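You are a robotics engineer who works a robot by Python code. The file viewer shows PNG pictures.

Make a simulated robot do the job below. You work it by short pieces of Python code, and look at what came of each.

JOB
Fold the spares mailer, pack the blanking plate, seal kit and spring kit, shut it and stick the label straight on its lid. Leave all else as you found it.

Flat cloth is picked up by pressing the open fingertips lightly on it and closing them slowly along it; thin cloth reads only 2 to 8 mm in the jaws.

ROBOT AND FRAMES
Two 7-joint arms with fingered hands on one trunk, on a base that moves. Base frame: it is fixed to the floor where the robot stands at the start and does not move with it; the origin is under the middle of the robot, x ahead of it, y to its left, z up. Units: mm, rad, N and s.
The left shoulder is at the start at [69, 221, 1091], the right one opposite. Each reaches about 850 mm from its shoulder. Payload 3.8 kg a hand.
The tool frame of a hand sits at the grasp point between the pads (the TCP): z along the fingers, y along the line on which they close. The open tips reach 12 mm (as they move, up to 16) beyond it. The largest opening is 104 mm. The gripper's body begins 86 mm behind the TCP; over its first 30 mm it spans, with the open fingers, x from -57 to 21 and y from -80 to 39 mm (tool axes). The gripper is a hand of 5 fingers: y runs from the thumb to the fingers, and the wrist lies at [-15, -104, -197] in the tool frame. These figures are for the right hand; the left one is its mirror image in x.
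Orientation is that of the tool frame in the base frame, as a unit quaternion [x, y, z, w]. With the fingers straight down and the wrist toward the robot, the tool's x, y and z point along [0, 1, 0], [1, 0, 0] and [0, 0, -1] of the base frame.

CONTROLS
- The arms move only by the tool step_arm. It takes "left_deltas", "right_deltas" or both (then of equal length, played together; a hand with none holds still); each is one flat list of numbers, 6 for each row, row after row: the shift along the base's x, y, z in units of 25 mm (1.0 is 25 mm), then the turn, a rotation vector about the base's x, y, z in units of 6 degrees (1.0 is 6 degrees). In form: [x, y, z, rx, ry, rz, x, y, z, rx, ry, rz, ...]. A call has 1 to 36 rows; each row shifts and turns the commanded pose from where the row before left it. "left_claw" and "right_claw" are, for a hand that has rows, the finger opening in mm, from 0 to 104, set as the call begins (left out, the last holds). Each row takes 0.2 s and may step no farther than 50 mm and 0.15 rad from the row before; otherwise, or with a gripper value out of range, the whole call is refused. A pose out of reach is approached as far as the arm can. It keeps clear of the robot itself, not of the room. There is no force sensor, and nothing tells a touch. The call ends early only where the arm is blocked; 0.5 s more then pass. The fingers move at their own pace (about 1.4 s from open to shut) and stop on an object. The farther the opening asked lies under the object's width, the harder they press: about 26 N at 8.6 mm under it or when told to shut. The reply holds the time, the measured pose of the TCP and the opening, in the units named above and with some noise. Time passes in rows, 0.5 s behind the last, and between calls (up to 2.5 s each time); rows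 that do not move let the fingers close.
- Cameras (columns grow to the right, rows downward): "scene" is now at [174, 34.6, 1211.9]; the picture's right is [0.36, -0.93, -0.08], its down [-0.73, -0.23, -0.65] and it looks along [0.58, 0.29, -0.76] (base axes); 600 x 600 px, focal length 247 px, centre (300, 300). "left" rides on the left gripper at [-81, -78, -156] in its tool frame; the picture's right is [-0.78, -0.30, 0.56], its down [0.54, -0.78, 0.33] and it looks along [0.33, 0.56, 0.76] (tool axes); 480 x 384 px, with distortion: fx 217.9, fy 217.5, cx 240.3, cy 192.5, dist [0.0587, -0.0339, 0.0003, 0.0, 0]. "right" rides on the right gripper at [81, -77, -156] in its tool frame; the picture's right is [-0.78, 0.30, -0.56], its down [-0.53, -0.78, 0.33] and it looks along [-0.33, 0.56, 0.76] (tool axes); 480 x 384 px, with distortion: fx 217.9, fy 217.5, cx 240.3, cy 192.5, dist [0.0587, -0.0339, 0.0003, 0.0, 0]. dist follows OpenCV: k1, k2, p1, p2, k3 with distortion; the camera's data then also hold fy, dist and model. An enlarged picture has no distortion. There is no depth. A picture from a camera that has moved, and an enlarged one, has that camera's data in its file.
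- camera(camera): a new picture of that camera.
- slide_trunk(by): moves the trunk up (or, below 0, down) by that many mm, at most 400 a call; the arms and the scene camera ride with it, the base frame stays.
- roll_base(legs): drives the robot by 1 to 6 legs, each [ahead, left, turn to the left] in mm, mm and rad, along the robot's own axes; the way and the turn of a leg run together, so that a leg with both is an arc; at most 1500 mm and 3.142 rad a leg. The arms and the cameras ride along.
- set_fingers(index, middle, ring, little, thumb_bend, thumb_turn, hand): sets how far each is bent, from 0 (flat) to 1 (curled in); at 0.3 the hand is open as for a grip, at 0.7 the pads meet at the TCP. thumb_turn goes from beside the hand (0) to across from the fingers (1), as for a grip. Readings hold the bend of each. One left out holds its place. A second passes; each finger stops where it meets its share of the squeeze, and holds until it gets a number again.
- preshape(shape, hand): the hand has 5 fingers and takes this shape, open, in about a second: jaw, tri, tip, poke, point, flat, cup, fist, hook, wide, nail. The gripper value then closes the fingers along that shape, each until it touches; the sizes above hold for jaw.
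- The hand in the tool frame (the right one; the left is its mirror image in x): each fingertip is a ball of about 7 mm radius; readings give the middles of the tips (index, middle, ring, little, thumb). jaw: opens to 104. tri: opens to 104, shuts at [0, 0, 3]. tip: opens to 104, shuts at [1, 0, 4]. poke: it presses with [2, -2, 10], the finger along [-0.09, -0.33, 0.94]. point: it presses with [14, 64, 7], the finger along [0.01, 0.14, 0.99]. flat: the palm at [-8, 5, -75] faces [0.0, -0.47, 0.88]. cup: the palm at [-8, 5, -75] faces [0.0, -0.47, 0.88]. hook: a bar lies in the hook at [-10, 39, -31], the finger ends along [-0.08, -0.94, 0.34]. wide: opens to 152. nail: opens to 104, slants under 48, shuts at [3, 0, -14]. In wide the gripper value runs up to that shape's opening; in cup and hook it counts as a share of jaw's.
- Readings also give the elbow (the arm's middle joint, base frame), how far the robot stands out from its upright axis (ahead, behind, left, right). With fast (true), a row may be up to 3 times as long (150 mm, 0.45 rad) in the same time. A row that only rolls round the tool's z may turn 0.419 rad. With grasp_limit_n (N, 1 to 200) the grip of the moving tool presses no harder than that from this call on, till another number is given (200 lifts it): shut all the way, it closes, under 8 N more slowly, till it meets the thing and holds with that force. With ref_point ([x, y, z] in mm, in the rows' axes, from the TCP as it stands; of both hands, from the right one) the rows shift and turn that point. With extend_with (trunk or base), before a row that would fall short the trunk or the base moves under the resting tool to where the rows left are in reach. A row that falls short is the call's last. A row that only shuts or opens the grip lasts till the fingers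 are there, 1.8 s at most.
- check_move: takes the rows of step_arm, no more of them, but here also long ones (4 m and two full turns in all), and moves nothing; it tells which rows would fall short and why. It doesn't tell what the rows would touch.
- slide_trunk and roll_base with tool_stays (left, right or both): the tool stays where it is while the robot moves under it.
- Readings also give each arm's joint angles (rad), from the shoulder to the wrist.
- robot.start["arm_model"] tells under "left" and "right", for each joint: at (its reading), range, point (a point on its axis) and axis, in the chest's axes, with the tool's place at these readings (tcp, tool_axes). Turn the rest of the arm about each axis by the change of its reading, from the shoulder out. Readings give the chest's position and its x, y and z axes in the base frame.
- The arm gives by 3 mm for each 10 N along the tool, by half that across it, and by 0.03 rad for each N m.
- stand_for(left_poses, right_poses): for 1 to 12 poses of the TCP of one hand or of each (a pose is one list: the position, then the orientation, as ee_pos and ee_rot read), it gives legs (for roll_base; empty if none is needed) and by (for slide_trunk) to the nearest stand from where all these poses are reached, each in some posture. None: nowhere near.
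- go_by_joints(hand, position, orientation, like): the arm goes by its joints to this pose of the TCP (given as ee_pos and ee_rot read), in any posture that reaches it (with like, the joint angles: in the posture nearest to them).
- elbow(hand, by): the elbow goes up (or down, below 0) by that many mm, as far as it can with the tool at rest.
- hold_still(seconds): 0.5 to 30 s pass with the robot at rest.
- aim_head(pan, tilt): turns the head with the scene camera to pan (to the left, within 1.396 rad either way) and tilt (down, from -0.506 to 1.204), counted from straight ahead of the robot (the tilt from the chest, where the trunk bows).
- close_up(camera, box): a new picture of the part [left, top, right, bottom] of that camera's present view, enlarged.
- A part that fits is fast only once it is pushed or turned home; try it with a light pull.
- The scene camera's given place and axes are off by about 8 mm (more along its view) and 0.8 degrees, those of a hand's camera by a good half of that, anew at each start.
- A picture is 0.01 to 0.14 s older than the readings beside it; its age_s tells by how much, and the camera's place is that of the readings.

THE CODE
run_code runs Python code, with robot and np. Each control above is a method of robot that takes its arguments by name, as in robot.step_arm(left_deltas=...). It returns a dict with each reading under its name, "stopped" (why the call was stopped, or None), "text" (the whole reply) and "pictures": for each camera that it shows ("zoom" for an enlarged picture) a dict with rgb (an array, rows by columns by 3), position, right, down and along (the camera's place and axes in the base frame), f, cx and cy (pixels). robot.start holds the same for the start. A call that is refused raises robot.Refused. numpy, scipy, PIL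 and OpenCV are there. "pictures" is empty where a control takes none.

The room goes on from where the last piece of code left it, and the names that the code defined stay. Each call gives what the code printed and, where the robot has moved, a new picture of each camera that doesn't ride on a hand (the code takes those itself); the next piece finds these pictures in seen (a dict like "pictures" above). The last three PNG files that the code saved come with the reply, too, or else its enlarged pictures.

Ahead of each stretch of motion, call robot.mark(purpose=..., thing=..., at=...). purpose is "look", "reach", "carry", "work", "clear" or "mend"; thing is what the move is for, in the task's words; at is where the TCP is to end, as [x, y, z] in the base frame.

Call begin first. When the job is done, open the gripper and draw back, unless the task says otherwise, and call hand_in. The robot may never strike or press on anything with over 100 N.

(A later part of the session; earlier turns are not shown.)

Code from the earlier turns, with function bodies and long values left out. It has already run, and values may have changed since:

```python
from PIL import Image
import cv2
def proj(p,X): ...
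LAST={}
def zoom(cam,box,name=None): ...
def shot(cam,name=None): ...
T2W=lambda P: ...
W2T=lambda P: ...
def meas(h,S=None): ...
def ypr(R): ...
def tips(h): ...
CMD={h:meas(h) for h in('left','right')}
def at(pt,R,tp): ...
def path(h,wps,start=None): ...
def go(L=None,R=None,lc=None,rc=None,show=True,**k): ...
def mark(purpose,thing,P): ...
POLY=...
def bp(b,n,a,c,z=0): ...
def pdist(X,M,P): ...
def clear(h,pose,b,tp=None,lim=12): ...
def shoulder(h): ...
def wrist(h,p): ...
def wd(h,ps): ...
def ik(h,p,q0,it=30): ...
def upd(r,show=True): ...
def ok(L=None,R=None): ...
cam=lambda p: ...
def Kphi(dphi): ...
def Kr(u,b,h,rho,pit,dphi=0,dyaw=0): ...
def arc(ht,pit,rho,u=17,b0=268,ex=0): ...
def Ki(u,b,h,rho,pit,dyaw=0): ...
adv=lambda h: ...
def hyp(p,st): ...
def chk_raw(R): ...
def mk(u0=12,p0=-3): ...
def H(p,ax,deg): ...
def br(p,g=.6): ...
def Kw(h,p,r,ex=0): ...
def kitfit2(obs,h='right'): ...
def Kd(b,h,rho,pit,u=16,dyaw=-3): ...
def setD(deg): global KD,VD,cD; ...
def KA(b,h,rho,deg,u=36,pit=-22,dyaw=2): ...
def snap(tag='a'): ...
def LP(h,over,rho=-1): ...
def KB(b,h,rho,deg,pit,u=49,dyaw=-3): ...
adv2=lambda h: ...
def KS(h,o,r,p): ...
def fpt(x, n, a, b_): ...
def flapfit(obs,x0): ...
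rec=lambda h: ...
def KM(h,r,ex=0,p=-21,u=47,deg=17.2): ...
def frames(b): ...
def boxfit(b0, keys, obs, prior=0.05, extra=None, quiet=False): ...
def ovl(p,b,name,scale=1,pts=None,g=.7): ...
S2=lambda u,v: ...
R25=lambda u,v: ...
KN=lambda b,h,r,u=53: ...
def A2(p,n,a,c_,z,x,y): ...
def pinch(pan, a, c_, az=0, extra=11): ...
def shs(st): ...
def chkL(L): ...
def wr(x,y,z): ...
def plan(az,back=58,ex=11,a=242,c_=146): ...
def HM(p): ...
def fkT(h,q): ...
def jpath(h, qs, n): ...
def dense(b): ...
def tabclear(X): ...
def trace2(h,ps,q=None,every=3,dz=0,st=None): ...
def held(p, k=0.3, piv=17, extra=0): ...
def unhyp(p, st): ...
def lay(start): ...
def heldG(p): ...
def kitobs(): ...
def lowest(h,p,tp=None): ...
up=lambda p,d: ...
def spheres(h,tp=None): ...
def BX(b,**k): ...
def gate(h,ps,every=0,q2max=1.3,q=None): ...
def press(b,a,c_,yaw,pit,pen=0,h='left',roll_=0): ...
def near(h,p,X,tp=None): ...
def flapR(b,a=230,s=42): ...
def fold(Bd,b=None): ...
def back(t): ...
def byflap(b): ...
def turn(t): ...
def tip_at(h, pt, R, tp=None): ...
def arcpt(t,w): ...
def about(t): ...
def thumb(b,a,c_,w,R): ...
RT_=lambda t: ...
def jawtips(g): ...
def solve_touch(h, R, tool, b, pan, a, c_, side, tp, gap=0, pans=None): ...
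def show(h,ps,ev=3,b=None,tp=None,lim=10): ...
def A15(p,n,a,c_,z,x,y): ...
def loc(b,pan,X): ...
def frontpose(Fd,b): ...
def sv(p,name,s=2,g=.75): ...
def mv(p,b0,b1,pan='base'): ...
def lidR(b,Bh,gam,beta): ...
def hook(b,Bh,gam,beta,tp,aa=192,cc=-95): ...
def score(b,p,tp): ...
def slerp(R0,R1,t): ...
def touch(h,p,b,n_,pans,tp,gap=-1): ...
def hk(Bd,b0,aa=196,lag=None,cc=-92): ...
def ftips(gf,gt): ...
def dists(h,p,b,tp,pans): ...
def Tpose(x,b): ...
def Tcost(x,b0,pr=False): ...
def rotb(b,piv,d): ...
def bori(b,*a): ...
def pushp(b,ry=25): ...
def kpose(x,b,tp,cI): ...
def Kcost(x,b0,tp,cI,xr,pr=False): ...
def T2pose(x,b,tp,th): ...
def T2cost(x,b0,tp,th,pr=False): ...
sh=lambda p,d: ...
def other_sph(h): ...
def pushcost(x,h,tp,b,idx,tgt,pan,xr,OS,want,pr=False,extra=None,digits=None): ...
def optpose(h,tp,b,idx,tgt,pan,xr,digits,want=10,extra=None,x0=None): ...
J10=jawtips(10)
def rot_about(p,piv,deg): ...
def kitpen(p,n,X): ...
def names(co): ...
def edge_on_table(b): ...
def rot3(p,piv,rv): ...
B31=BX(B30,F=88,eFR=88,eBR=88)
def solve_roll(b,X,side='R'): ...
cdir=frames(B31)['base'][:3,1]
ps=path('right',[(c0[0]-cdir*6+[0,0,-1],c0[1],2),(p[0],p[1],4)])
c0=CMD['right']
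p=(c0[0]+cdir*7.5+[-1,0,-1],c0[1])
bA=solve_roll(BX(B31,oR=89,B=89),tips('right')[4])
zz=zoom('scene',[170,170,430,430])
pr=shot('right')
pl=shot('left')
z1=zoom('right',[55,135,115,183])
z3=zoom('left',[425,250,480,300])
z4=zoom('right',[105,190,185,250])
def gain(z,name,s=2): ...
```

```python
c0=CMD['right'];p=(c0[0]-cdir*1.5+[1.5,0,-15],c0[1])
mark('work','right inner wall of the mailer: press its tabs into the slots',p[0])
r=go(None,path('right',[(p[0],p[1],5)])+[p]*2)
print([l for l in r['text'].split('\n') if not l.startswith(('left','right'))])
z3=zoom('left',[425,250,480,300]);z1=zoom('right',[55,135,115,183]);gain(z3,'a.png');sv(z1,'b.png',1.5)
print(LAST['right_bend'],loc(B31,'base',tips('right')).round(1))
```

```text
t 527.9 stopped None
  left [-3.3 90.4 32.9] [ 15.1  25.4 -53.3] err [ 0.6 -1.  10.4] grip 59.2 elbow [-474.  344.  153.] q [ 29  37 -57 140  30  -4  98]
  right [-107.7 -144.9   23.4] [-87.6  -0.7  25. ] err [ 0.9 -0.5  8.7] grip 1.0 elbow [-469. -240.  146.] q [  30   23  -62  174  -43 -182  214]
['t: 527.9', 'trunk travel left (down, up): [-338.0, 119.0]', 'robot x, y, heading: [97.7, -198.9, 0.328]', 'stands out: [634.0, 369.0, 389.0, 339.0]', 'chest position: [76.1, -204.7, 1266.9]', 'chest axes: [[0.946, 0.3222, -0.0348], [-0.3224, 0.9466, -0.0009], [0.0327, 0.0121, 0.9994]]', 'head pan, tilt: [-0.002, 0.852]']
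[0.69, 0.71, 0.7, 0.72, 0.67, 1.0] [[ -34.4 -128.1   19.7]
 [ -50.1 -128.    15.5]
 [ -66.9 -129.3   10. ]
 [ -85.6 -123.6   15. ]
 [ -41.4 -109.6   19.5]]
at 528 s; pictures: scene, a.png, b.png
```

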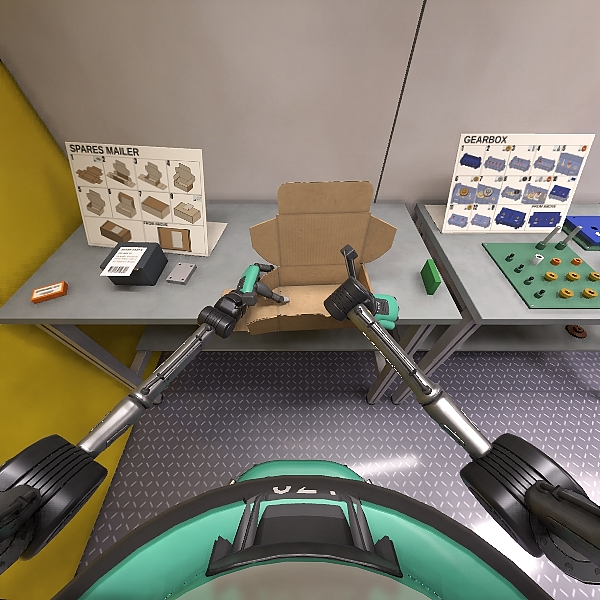

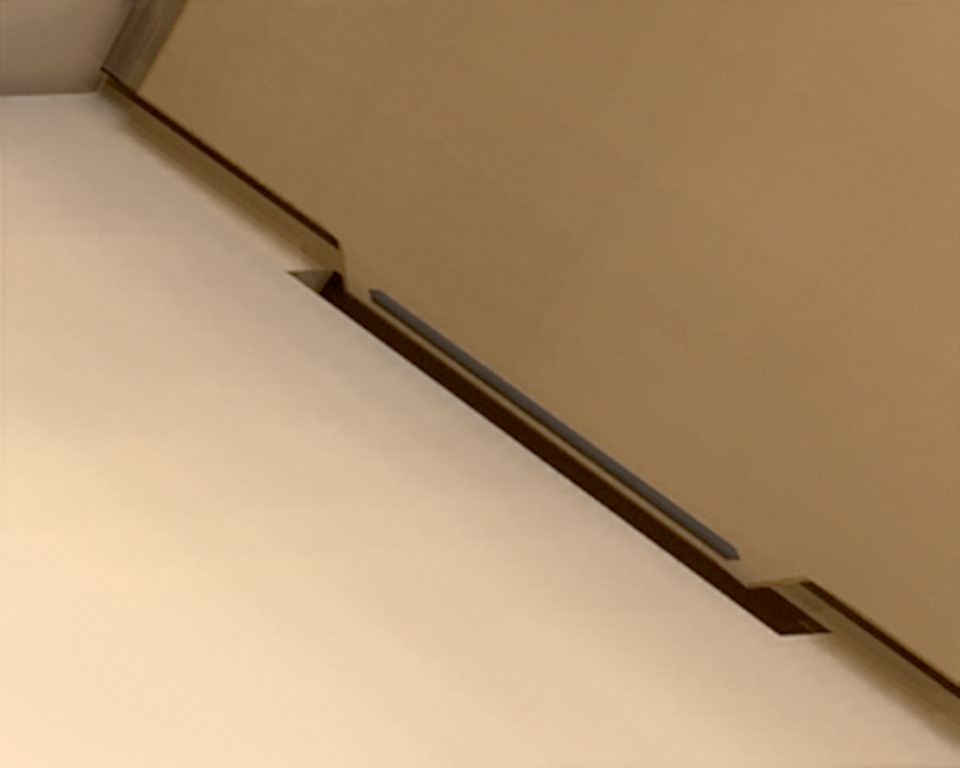

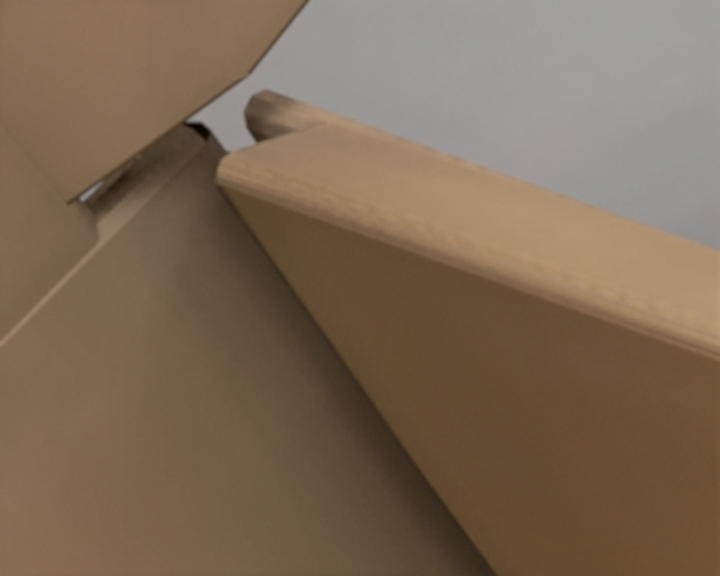

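```python
z4=zoom('right',[115,200,175,248]);gain(z4,'b.png')
def jac(z,X,b,s=2):
    f=lambda x:proj(z,T2W(bp(b,'base',*x)))[0]*s
    X=np.array(X,float);return f(X),np.array([f(X+e)-f(X) for e in np.eye(3)]).T
for z in(z3,z4):
    for X in[(53,-112,1.35),(27,-112,1.35)]:
        p_,J=jac(z,X,B31);print(p_.round(),J.round(1).tolist())
    print(loc(B31,'base',W2T(z['position'])).round())
```

```text
[335. 316.] [[-14.0, -11.1, 7.3], [-10.5, 0.4, -10.8]]
[740. 619.] [[-17.2, -11.8, 8.8], [-12.9, 0.8, -11.4]]
[[-82. 153. 143.]]
[292. 255.] [[-15.9, -9.5, -4.2], [-5.8, 14.5, -7.2]]
[707. 407.] [[-16.0, -8.4, -2.5], [-5.8, 15.0, -6.6]]
[[-37. -49. 202.]]
at 528 s; pictures: b.png
```

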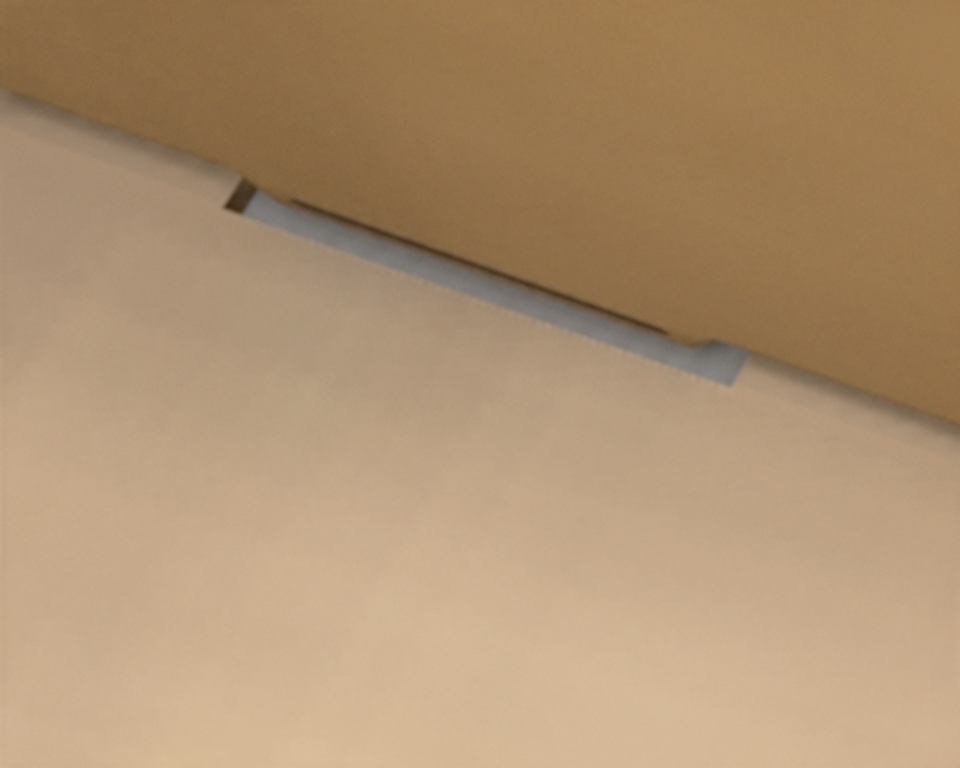

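```python
z1=zoom('right',[60,135,110,175]);sv(z1,'a.png',2);z5=zoom('left',[440,180,480,212]);sv(z5,'b.png',2,.6);z2=zoom('scene',[350,252,380,282]);sv(z2,'c.png',1.5)
for z,s in((z1,2),(z5,2),(z2,1.5)):
    p_,J=jac(z,(70,-116,76),B31,s);ad=J[:,0]/np.linalg.norm(J[:,0]);n_=np.array([-ad[1],ad[0]]);print(p_.round(),J.round(1).tolist(),'perp per mm c,h',(n_@J)[1:].round(1),n_.round(2))
```

```text
[448. 366.] [[-27.2, -19.8, -12.7], [-9.8, 20.5, -19.4]] perp per mm c,h [-26.  14.] [ 0.3 -0.9]
[675. 503.] [[-25.7, -17.9, 13.2], [-11.0, -0.9, -21.2]] perp per mm c,h [-6.2 24.7] [ 0.4 -0.9]
[409. 431.] [[-1.8, -8.9, 1.8], [-6.1, 0.2, -6.6]] perp per mm c,h [-8.6  3.5] [ 1.  -0.3]
at 528 s; pictures: a.png, b.png, c.png
```

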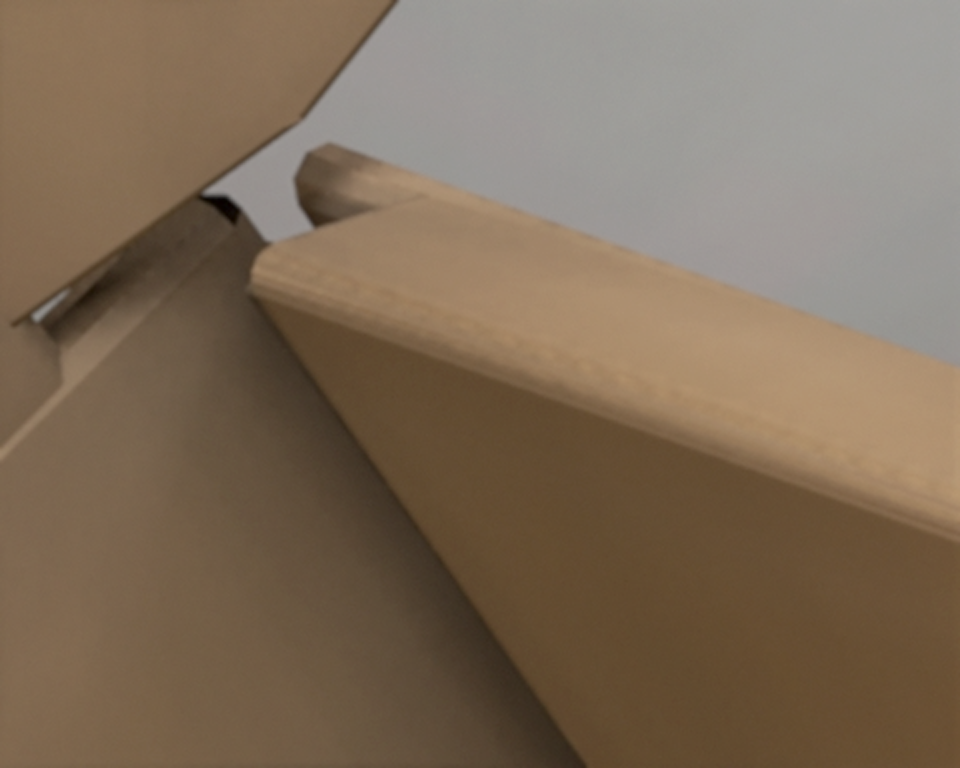

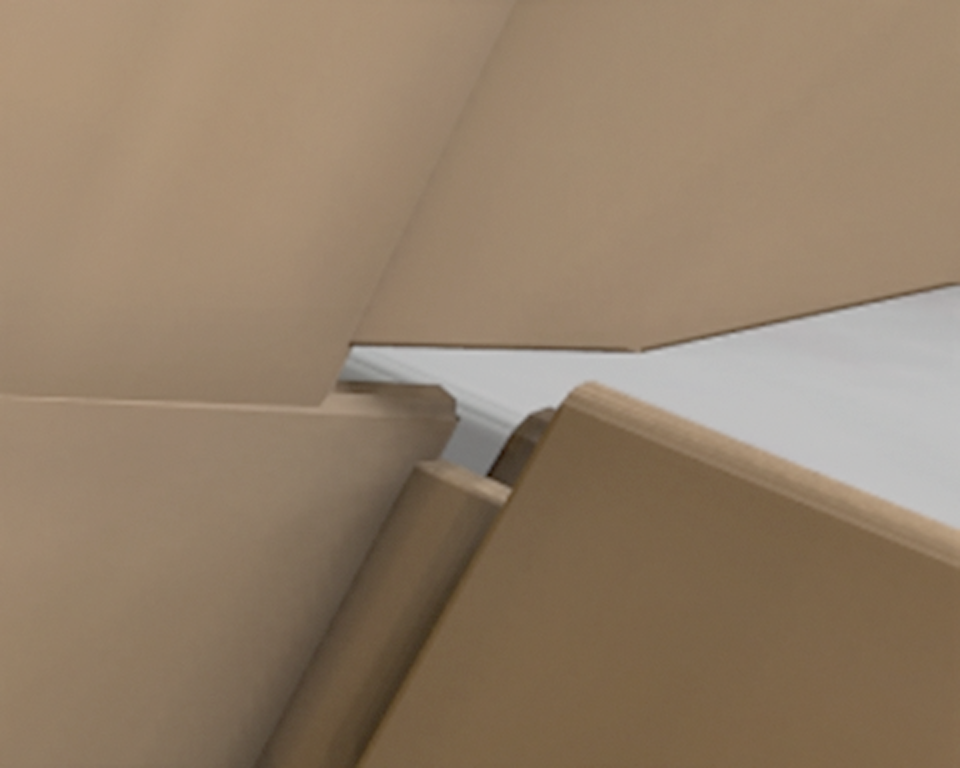

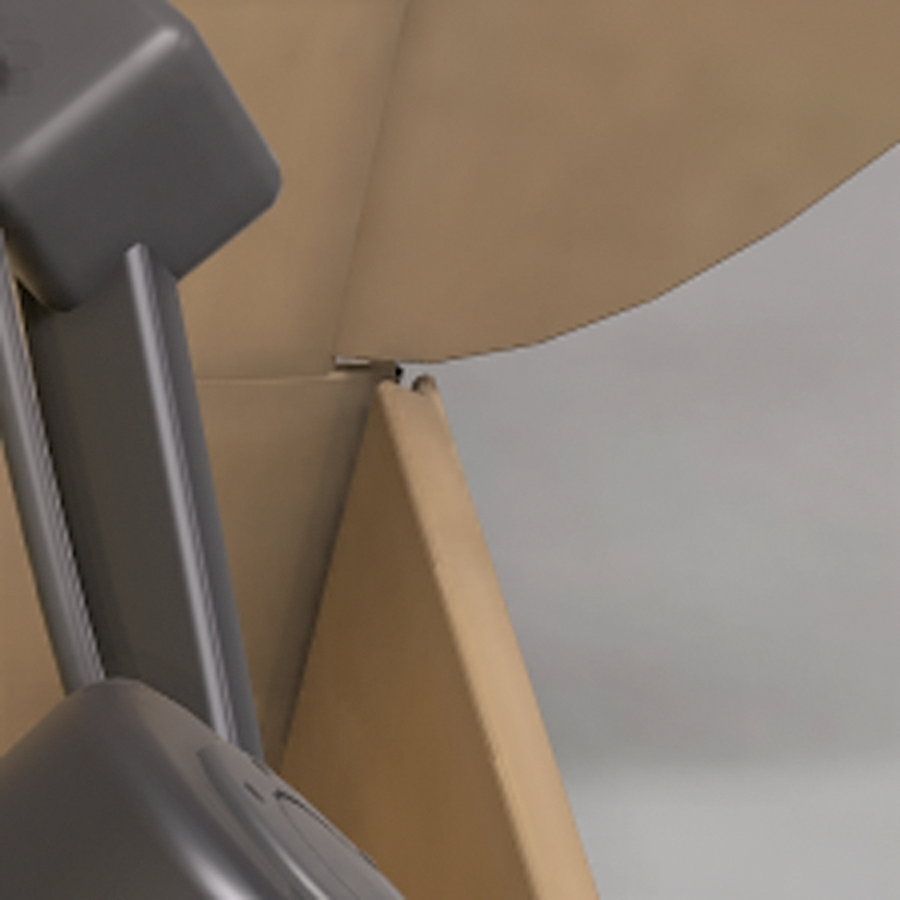

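```python
c0=CMD['right'];p=(c0[0]+[0,0,7],c0[1])
r=go(None,path('right',[(p[0],p[1],3)])+[p]*3,rc=0,grasp_limit_n=12)
z3=zoom('left',[425,250,480,300]);z5=zoom('left',[440,180,480,212]);gain(z3,'a.png');sv(z5,'b.png',1.5,.6)
print(LAST['right_bend'],loc(B31,'base',tips('right')).round(1))
```

```text
t 529.2 stopped None
  left [-2.9 90.2 32.8] [ 15.1  25.2 -53.2] err [ 0.9 -1.1 10.3] grip 59.2 elbow [-472.  343.  154.] q [ 29  37 -57 140  30  -4  98]
  right [-107.6 -144.8   23.5] [-87.8  -0.8  24.6] err [ 0.9 -0.4  1.9] grip 0.8 elbow [-466. -236.  144.] q [  30   22  -62  174  -42 -182  214]
[0.67, 0.7, 0.7, 0.72, 0.67, 1.0] [[ -34.4 -128.    19.7]
 [ -51.3 -128.6   14.2]
 [ -68.2 -129.8   10. ]
 [ -85.6 -123.4   15.4]
 [ -41.4 -109.5   19.7]]
at 529 s; pictures: scene, a.png, b.png
```

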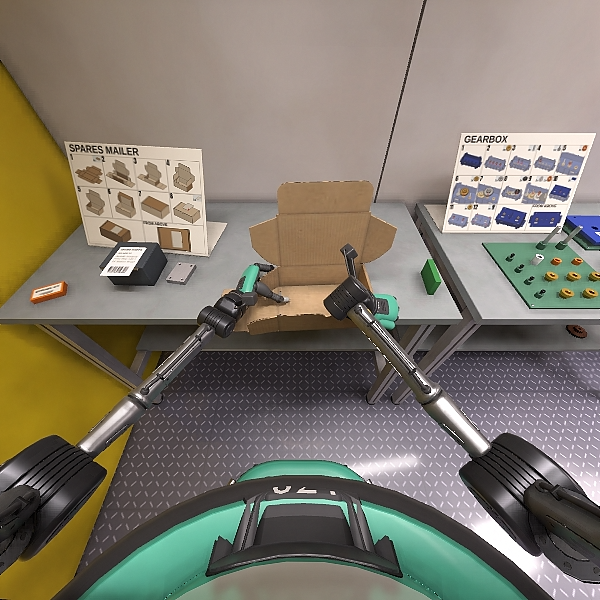

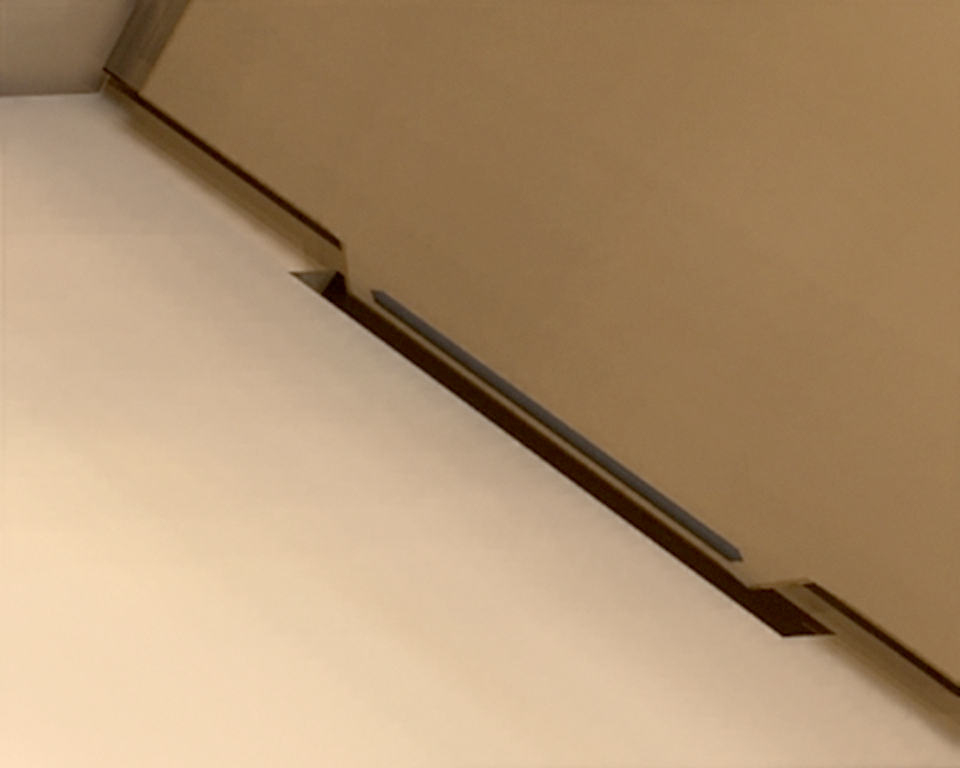

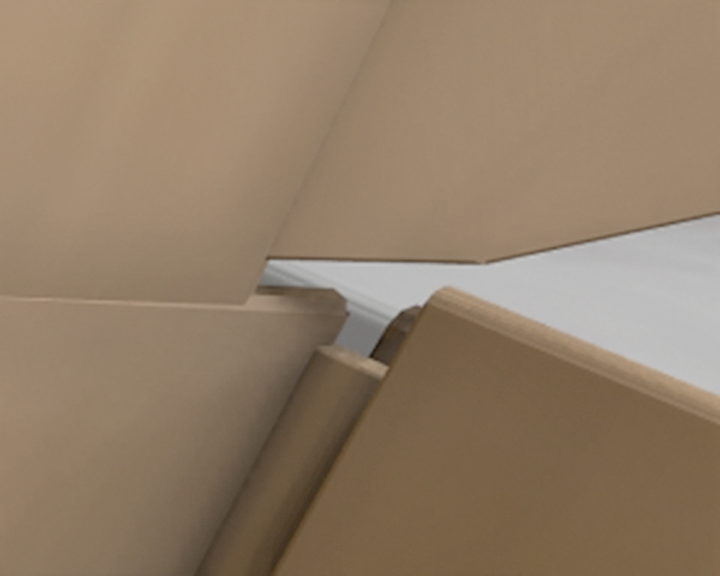

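```python
o=[]
zz=zoom('scene',[170,170,430,430]);pr=shot('right');pl=shot('left');sv(zz,'a.png',2)
B32=BX(B31,v=B31['v']-2,B=89.5,lid=-6,F=86,oR=90,sR=64,iR=116,eFR=90,eBR=90,eBL=45)
def armsph(h,p,el):
    W=wrist(h,p);return np.array([W+(el-W)*t for t in np.linspace(0,1,8)]),np.array([48,42,36,36,38,42,50,55.])
def allsph(h,p,tp_,el):
    n,X,r=spheres(h,tp_);X=X@p[1].T+p[0];A_,ra=armsph(h,p,el);return list(n)+['arm']*8,np.r_[X,A_],np.r_[r,ra]
nR,XR,rR=allsph('right',meas('right'),None,W2T(LAST['right_elbow']))
def elbow_at(h,p,sw):
    S=shoulder(h);W=wrist(h,p);d=np.linalg.norm(W-S);n=(W-S)/d;s=1 if h=='left' else -1
    L1,L2=LU,LF;x=(L1**2-L2**2+d*d)/(2*d);rr=np.sqrt(max(L1**2-x*x,0))
    ref=np.array([-.35,0,-1.]);a=ref-n*(ref@n);a/=np.linalg.norm(a);b=np.cross(n,a)*s
    return S+n*x+rr*(a*np.cos(np.radians(sw))+b*np.sin(np.radians(sw)))
LU=np.linalg.norm(W2T(LAST['right_elbow'])-shoulder('right'));LF=np.linalg.norm(W2T(LAST['right_elbow'])-wrist('right',meas('right')));print(LU,LF)
res=[];M_=np.array([-1,1,1])
for idx,tp_ in((1,J10),(4,jawtips(60))):
  for a_ in(15,30,45,58):
    for yaw in range(-130,1,10):
      for pit in range(-20,51,10):
        for rol in range(-40,41,10):
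            R=bori(B32,yaw,pit,rol)
            if R[2,2]>-.72: continue
            p=at(bp(B32,'base',a_,-113.5,87.5),R,tp_[idx]*M_)
            if wd('left',[p])[0]>610: continue
            n,X,r=allsph('left',p,tp_,elbow_at('left',p,35))
            D=np.linalg.norm(X[:,None]-XR[None],axis=2)-r[:,None]-rR[None];dh=D.min()
            if dh<5: continue
            f=frames(B32);dl=min((pdist(X,f[k],POLY[k])-r).min() for k in('lid','dR','dL','tuck','B'));ds=(pdist(X,f['sR'],POLY['sR'])-r).min()
            if dl>3 and ds>-2.5: res.append((round(min(dh,2*dl)),idx,a_,yaw,pit,rol,round(dh),round(dl),round(-R[2,2],2),wd('left',[p])[0]))
res.sort(reverse=True);print(len(res))
for x in res[:25]: print(x)
```

```text
295.9518933235666 325.20428822135733
38
(22, 1, 15, -10, -10, 10, 22, 11, np.float64(0.97), np.float64(607.0))
(18, 1, 30, -90, 40, 10, 18, 14, np.float64(0.75), np.float64(580.0))
(18, 1, 15, -30, -10, 30, 18, 15, np.float64(0.85), np.float64(606.0))
(18, 1, 15, -60, -20, 20, 18, 9, np.float64(0.88), np.float64(595.0))
(17, 1, 15, -80, 40, -10, 17, 15, np.float64(0.75), np.float64(594.0))
(16, 1, 15, -10, 0, 20, 16, 18, np.float64(0.94), np.float64(605.0))
(16, 1, 15, -100, 40, 10, 16, 15, np.float64(0.75), np.float64(599.0))
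(15, 1, 15, 0, 0, 10, 15, 16, np.float64(0.98), np.float64(599.0))
(15, 1, 15, -20, -10, 10, 15, 13, np.float64(0.97), np.float64(596.0))
(15, 1, 15, -90, 40, 0, 15, 18, np.float64(0.77), np.float64(596.0))
(14, 1, 30, -90, 30, 0, 15, 7, np.float64(0.87), np.float64(600.0))
(14, 1, 30, -100, 30, 10, 14, 7, np.float64(0.85), np.float64(601.0))
(14, 1, 15, -30, -10, 20, 14, 13, np.float64(0.93), np.float64(595.0))
(13, 1, 15, -50, -20, 20, 24, 7, np.float64(0.88), np.float64(605.0))
(13, 1, 15, -90, 40, 10, 13, 28, np.float64(0.75), np.float64(567.0))
(12, 1, 30, -80, 40, 0, 12, 12, np.float64(0.77), np.float64(577.0))
(11, 4, 15, -80, -10, 20, 11, 12, np.float64(0.93), np.float64(602.0))
(10, 1, 15, -70, 30, -20, 10, 6, np.float64(0.81), np.float64(587.0))
(10, 1, 15, -70, -20, 10, 12, 5, np.float64(0.93), np.float64(605.0))
(9, 4, 15, -80, -20, 30, 9, 33, np.float64(0.81), np.float64(609.0))
(9, 1, 45, -130, 10, 40, 20, 4, np.float64(0.75), np.float64(603.0))
(9, 1, 30, -130, 10, 40, 9, 19, np.float64(0.75), np.float64(590.0))
(9, 1, 15, -80, -20, 10, 9, 9, np.float64(0.93), np.float64(605.0))
(8, 1, 15, -30, -10, 10, 8, 12, np.float64(0.97), np.float64(586.0))
(8, 1, 15, -40, -10, 30, 8, 17, np.float64(0.85), np.float64(586.0))
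at 529 s; pictures: a.png
```

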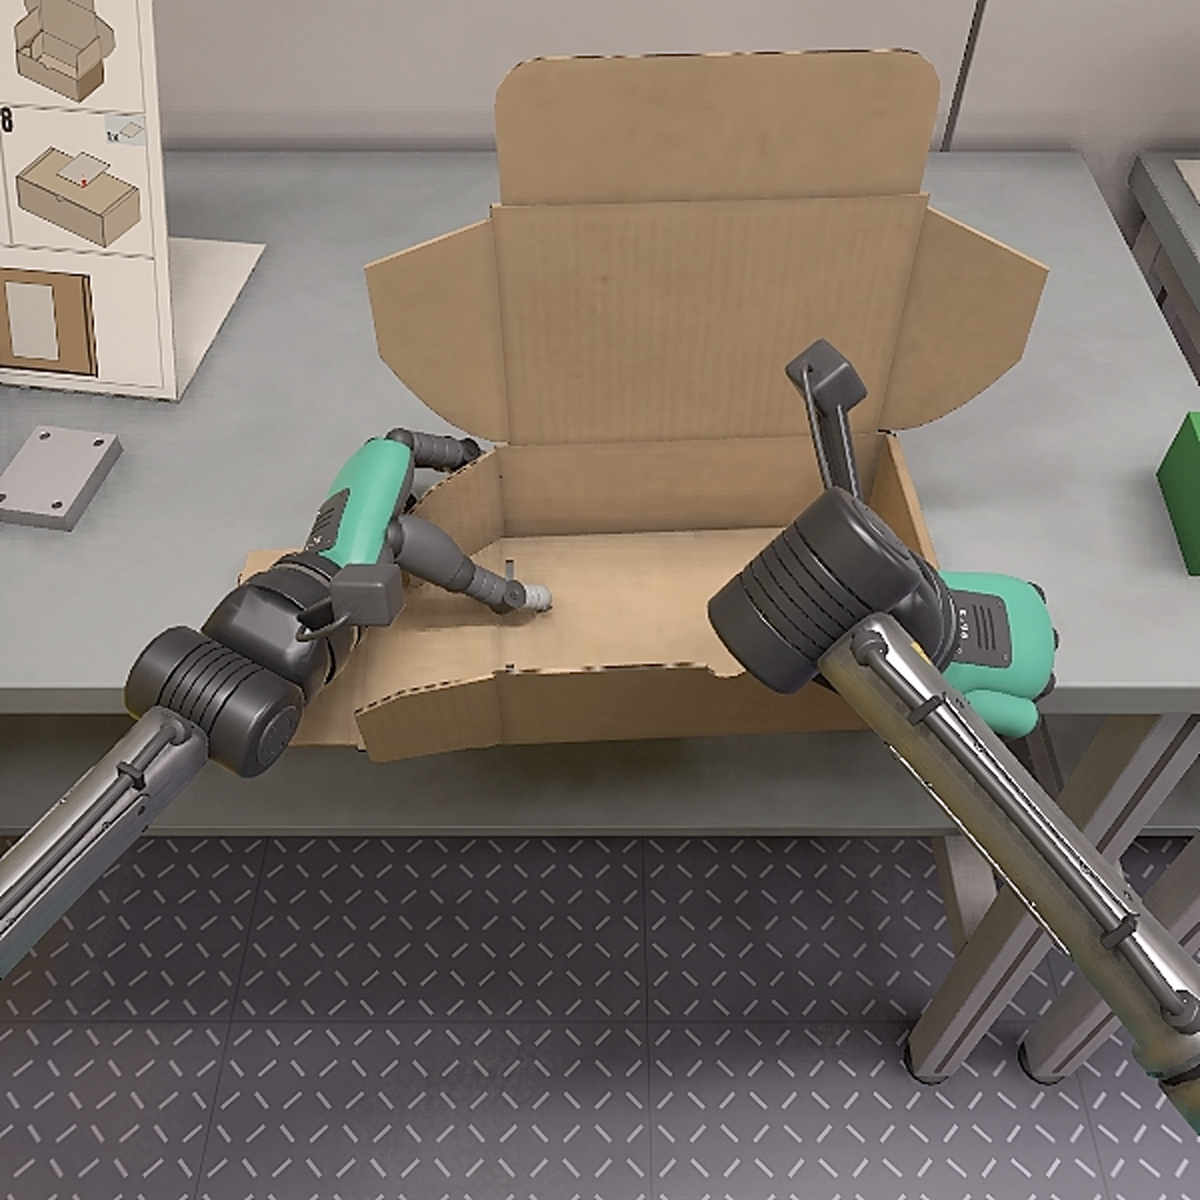

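```python
z2=zoom('scene',[240,295,310,345]);z6=zoom('right',[240,240,320,384])
o=[]
A2(zz,'lid',299,107.5,0,491,207);A2(zz,'lid',299,-107.5,0,930,195);A2(zz,'dR',268,-173.5,0,1050,270);A2(zz,'dL',268,173.5,0,365,270)
A2(zz,'F',-151,115.5,0,497,672);A2(zz,'F',-151,0,0,729,668);A2(zz,'F',-76,115.5,-1.3,498,745);A2(zz,'F',-76,-60,-1.3,820,734);A2(zz,'B',151,115.5,0,497,449);A2(zz,'base',75,115,1.3,503,537);A2(zz,'B',151,-116,0,890,434)
B33_=boxfit(B32,['u','v','yaw','F','B','lid'],o)
ovl(z2,B33_,'a.png',2);ovl(z6,B33_,'b.png',2);ovl(pr,B33_,'c.png',2);print(loc(B33_,'base',tips('right')).round(1))
```

```text
{'u': -70.3, 'v': -24.2, 'yaw': 2.8, 'F': 84.2, 'B': 88.6, 'lid': -3.5}
res [0.5 0.8 1.5 0.4 2.7 1.5 2.4 1.7 0.8 1.1 1.2]
[[ -35.6 -124.8   19.7]
 [ -52.5 -125.2   14.2]
 [ -69.5 -126.3   10. ]
 [ -86.8 -119.7   15.4]
 [ -42.4 -106.2   19.7]]
at 529 s; pictures: a.png, b.png, c.png
```

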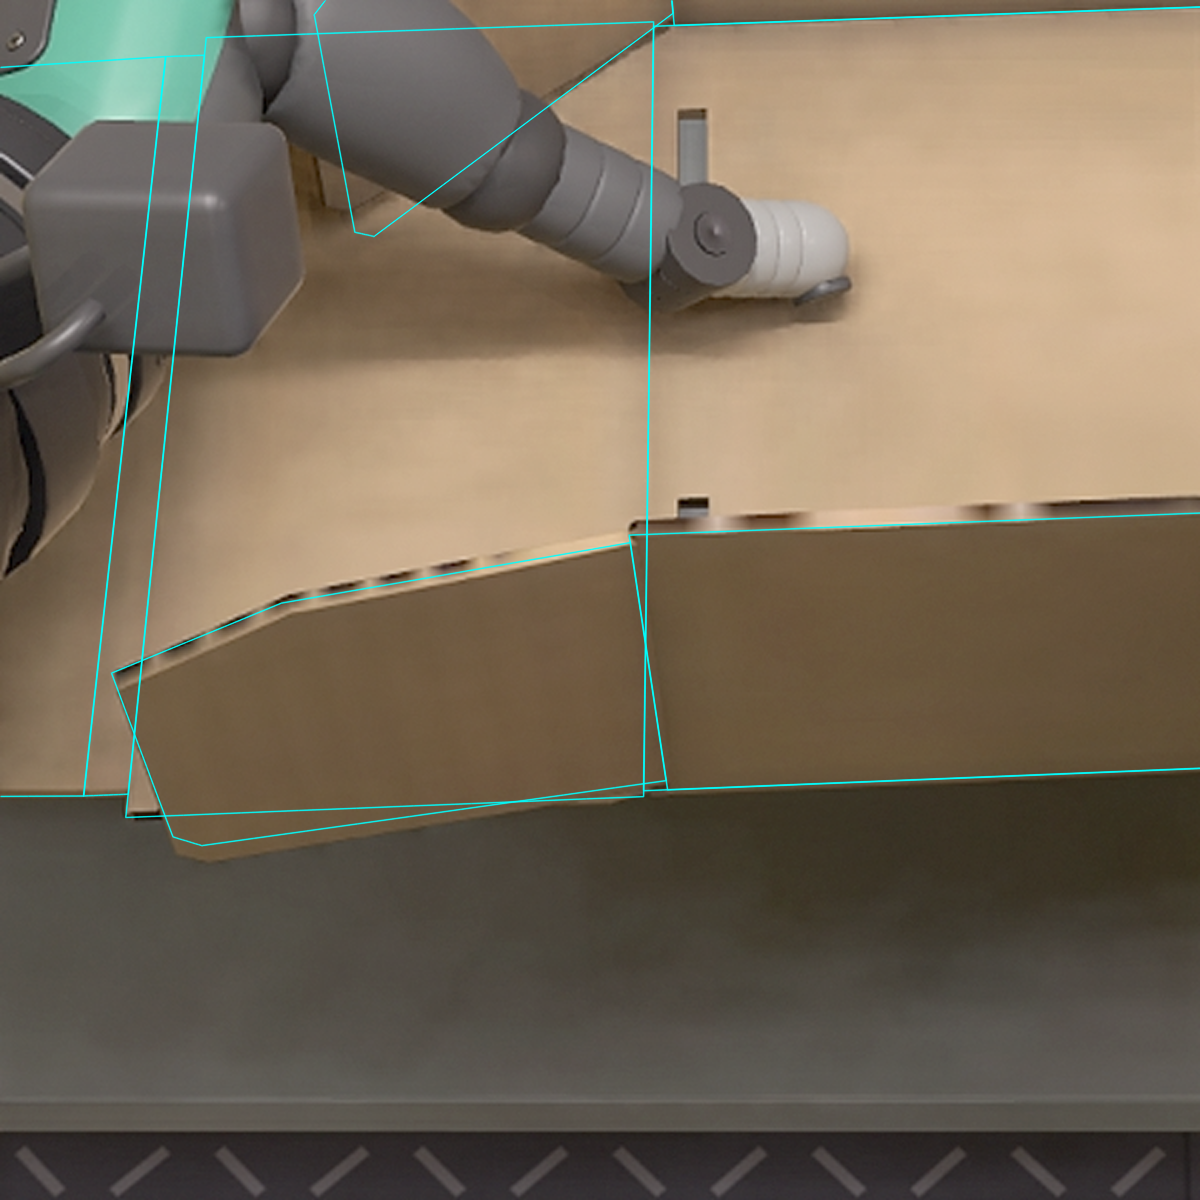

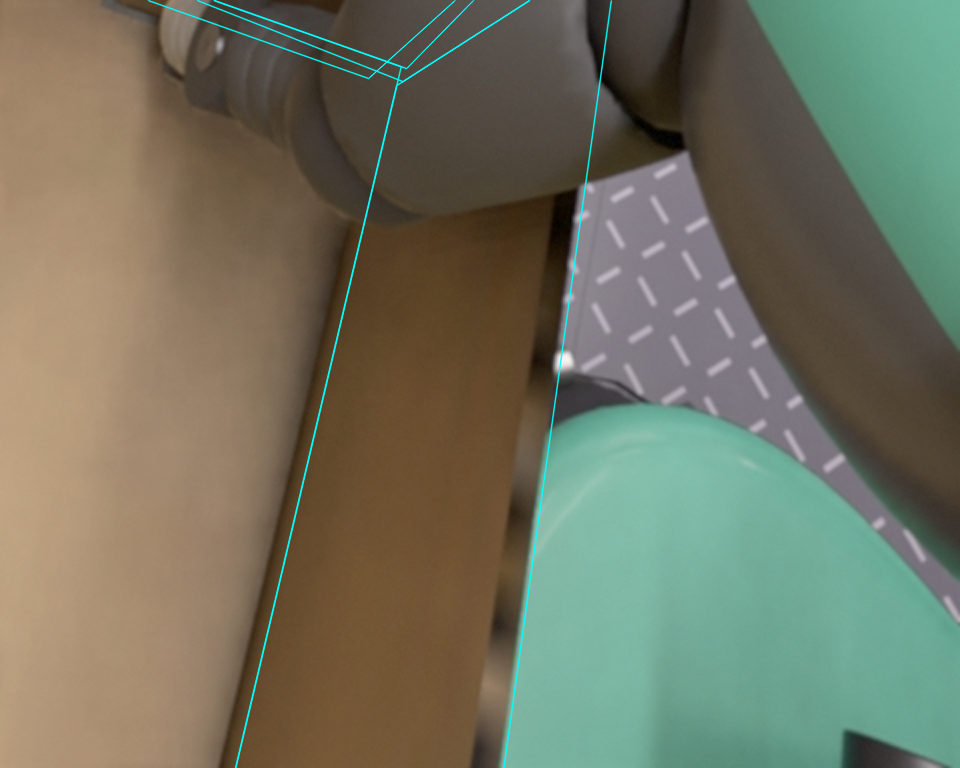

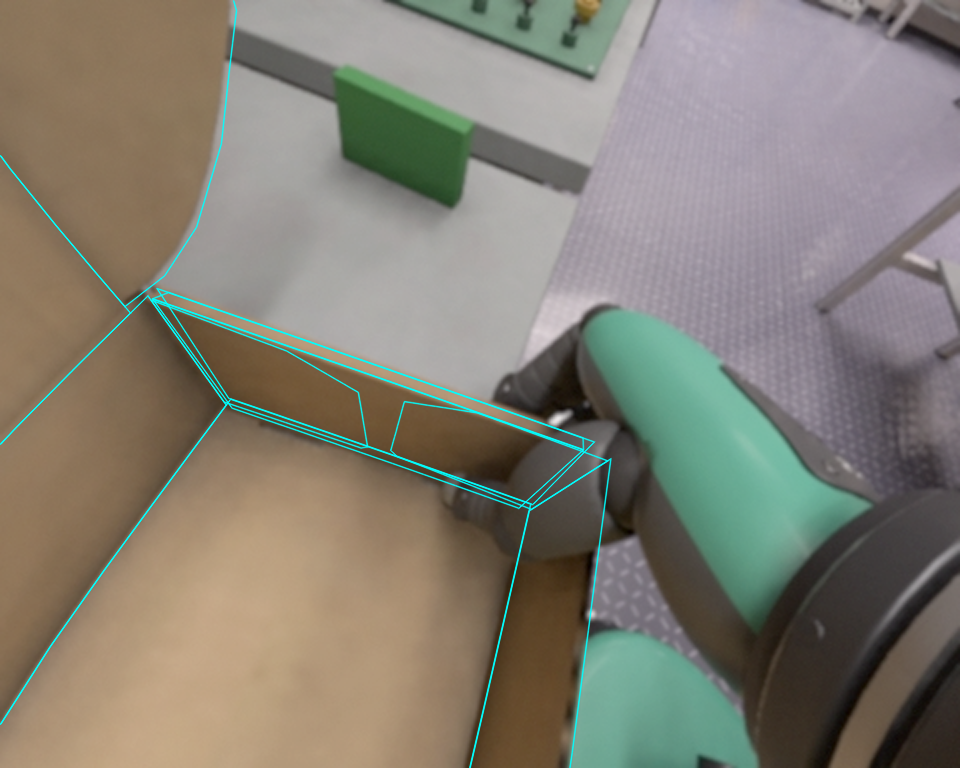

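```python
mark('work','front wall of the mailer: press it upright',CMD['right'][0])
r=robot.set_fingers(hand='right',little=.83);upd(r,False);print(LAST['right_bend'],loc(B33_,'base',tips('right')).round(1),np.round(LAST['right_fingertips'][3],1))
piv=tips('right')[[0,1,4]].mean(0);ax=frames(B33_)['base'][:3,1]
c0=CMD['right']
for s_ in(8,-8):
    p=rot3(meas('right'),piv,ax*s_);print(s_,ypr(p[1]),loc(B33_,'base',np.array(LAST['right_fingertips'])@p[1].T+p[0]).round(1)[3])
z3=zoom('left',[425,250,480,300]);z2=zoom('scene',[240,295,310,345]);gain(z3,'a.png');ovl(z2,B33_,'b.png',2)
```

```text
[0.67, 0.7, 0.7, 0.74, 0.67, 1.0] [[ -36.2 -124.8   19.1]
 [ -52.3 -125.1   13.9]
 [ -69.3 -126.2    9.7]
 [ -84.3 -116.8   19.4]
 [ -42.3 -106.    19.4]] [-38.6  -1.3 -14.9]
8 [-87.8  -0.7  16.6] [ -83.7 -116.8   25. ]
-8 [-87.5  -0.9  32.6] [ -84.2 -116.8   13.7]
at 530 s; pictures: scene, a.png, b.png
```

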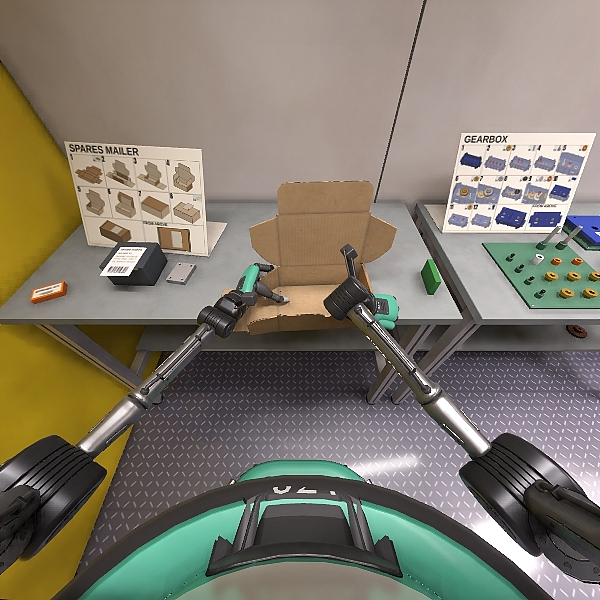

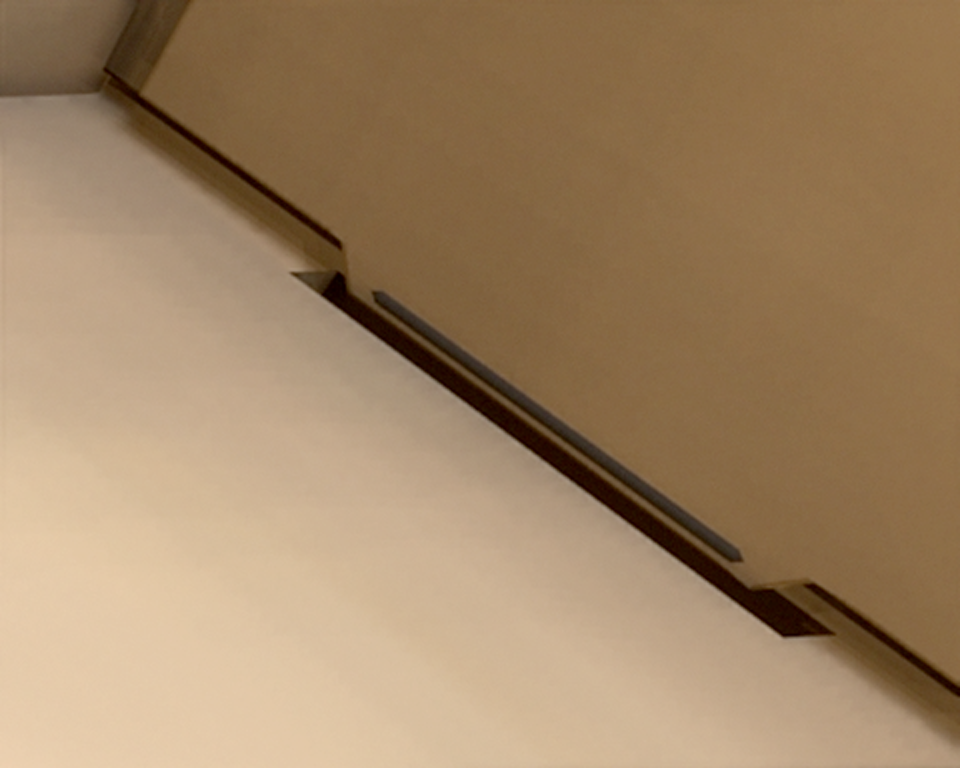

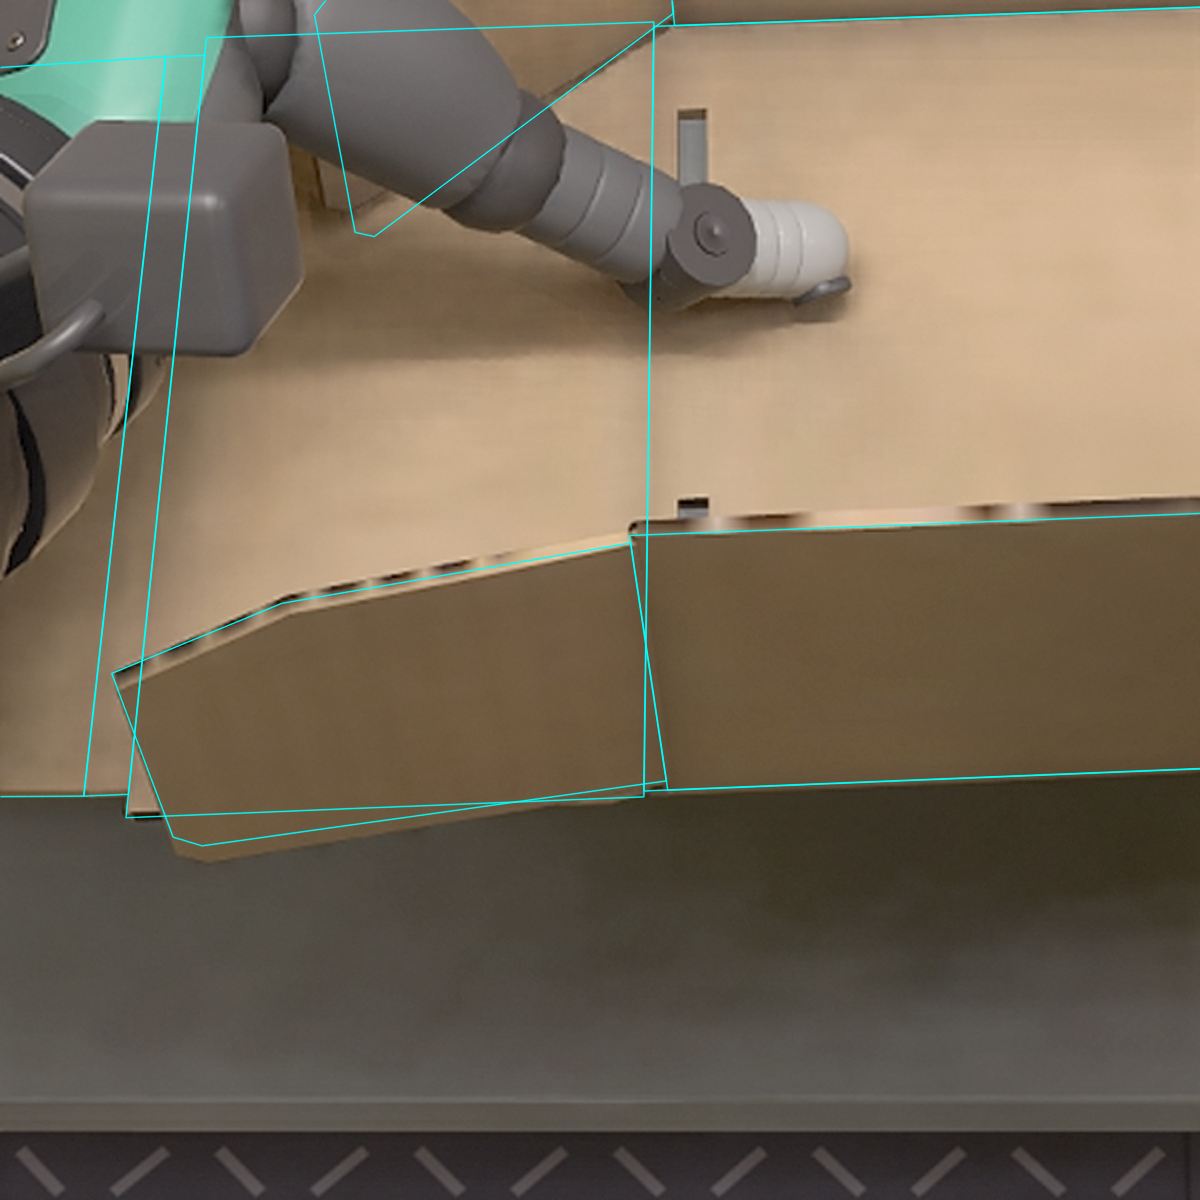

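```python
B34=BX(B33_,F=85,B=85,lid=-4,oR=90,sR=64,iR=116,eFR=90,eBR=90,eBL=40)
nR,XR,rR=allsph('right',meas('right'),None,W2T(LAST['right_elbow']))
J45_=jawtips(40)
RP=bori(B34,-85,-10,15);pP=at(bp(B34,'base',-22,-113,88),RP,J45_[4])
nR2,XR2,rR2=allsph('right',pP,J45_,elbow_at('right',pP,20));print(ik(('right'),pP,LAST['right_joint angles'])[:2],clear('right',pP,B34,J45_,12))
XO=np.r_[XR,XR2];rO=np.r_[rR,rR2]
res=[];f=frames(B34)
for g in(10,25):
  tp_=jawtips(g)
  for a_ in(15,30,42):
    for yaw in range(-110,-39,10):
      for pit in range(10,56,5):
        for rol in range(-40,41,10):
            R=bori(B34,yaw,pit,rol);X=loc(B34,'base',(tp_*M_)@R.T)-loc(B34,'base',np.zeros(3))
            k=X[:4,1].argmin();d=np.array([a_-X[k,0],-103.7-X[k,1],10.5-X[:,2].min()]);p=(bp(B34,'base',*d),R);Xb=X+d
            if wd('left',[p])[0]>605 or Xb[k,2]>32: continue
            n,S,r=allsph('left',p,tp_,elbow_at('left',p,35))
            dh=(np.linalg.norm(S[:,None]-XO[None],axis=2)-r[:,None]-rO[None]).min()
            if dh<8: continue
            dl=min((pdist(S,f[k_],POLY[k_])-r).min() for k_ in('lid','dR','dL','B','F','eFL','eBL'));ds=(pdist(S,f['iR'],POLY['iR'])-r).min()
            if dl>3 and ds>-1.5: res.append((round(min(dh,1.5*dl)),g,a_,yaw,pit,rol,round(dh),round(dl),int(k),int(Xb[k,2]),int(X[:,2].argmin()),int(wd('left',[p])[0])))
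res.sort(reverse=True);print(len(res))
for x in res[:25]: print(x)
```

```text
(array([ 0.5,  0.2, -0.4,  1.8, -0.2, -1.9,  1.8]), np.float64(8.096683035703137e-06)) {'eFR': ('thumbtip', 10.3), 'oR': ('thumbtip', 5.2), 'sR': ('thumbtip', 1.0), 'iR': ('thumbtip', 1.0)}
1
(13, 10, 15, -60, 35, -10, 13, 9, 0, 24, 4, 571)
at 530 s; pictures: none, as the robot has not moved
```

```python
print([(nR[i],loc(B34,'base',XR[i])[0].round().tolist(),rR[i]) for i in range(len(nR)) if nR[i] in('cam','wrist','thenar')])
res=[]
for g in(10,):
  tp_=jawtips(g)
  for a_ in(5,15,25,35,45,55):
    for yaw in range(-100,-19,10):
      for pit in range(20,71,5):
        for rol in range(-60,41,10):
            R=bori(B34,yaw,pit,rol);X=loc(B34,'base',(tp_*M_)@R.T)-loc(B34,'base',np.zeros(3))
            k=X[:,1].argmin();d=np.array([a_-X[k,0],-103.7-X[k,1],10.5-X[:,2].min()]);p=(bp(B34,'base',*d),R);Xb=X+d
            if wd('left',[p])[0]>605 or Xb[k,2]>40: continue
            n,S,r=allsph('left',p,tp_,elbow_at('left',p,40))
            D=np.linalg.norm(S[:,None]-XR[None],axis=2)-r[:,None]-rR[None];dh=D.min();i,j=np.unravel_index(D.argmin(),D.shape)
            if dh<5: continue
            dd={k_:(pdist(S,f[k_],POLY[k_])-r).min() for k_ in('lid','dR','dL','B','F','eFL','eBL')};kk_=min(dd,key=dd.get);dl=dd[kk_];ds=(pdist(S,f['iR'],POLY['iR'])-r).min();db=(pdist(S,f['base'],POLY['base'])-r).min()
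            if dl>2 and ds>-1.5 and db>-1: res.append((round(min(dh,1.5*dl)),a_,yaw,pit,rol,round(dh),n[i],nR[j],round(dl),kk_,int(k),int(Xb[k,2]),int(X[:,2].argmin()),int(wd('left',[p])[0])))
res.sort(reverse=True);print(len(res))
for x in res[:25]: print(x)
```

```text
[('thenar', [-67.0, -92.0, 79.0], np.float64(14.0)), ('thenar', [-71.0, -92.0, 89.0], np.float64(15.0)), ('thenar', [-76.0, -92.0, 100.0], np.float64(16.0)), ('thenar', [-80.0, -92.0, 111.0], np.float64(17.0)), ('wrist', [-117.0, -54.0, 149.0], np.float64(36.0)), ('wrist', [-124.0, -41.0, 165.0], np.float64(40.0)), ('wrist', [-131.0, -29.0, 181.0], np.float64(44.0)), ('wrist', [-138.0, -16.0, 196.0], np.float64(48.0)), ('cam', [-34.0, -36.0, 211.0], np.float64(30.0)), ('cam', [-48.0, -36.0, 204.0], np.float64(12.0)), ('cam', [-66.0, -36.0, 196.0], np.float64(12.0)), ('cam', [-85.0, -35.0, 187.0], np.float64(12.0)), ('cam', [-103.0, -35.0, 179.0], np.float64(12.0))]
8
(13, 15, -60, 35, -10, 13, 'cam', 'wrist', 9, 'B', 0, 24, 4, 571)
(13, 5, -60, 35, -20, 26, 'cam', 'arm', 9, 'B', 0, 25, 4, 589)
(10, 5, -70, 40, -10, 32, 'indextip', 'indextip', 7, 'F', 0, 26, 4, 594)
(7, 5, -60, 35, -10, 12, 'cam', 'wrist', 4, 'F', 0, 24, 4, 563)
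(6, 5, -50, 30, -30, 14, 'cam', 'arm', 4, 'B', 0, 24, 4, 587)
(5, 25, -70, 40, 0, 39, 'cam', 'wrist', 3, 'B', 0, 25, 4, 583)
(4, 15, -70, 40, 0, 38, 'cam', 'wrist', 3, 'eFL', 0, 25, 4, 575)
(4, 5, -40, 25, -40, 8, 'cam', 'arm', 2, 'B', 0, 26, 2, 583)
at 530 s; pictures: none, as the robot has not moved
```

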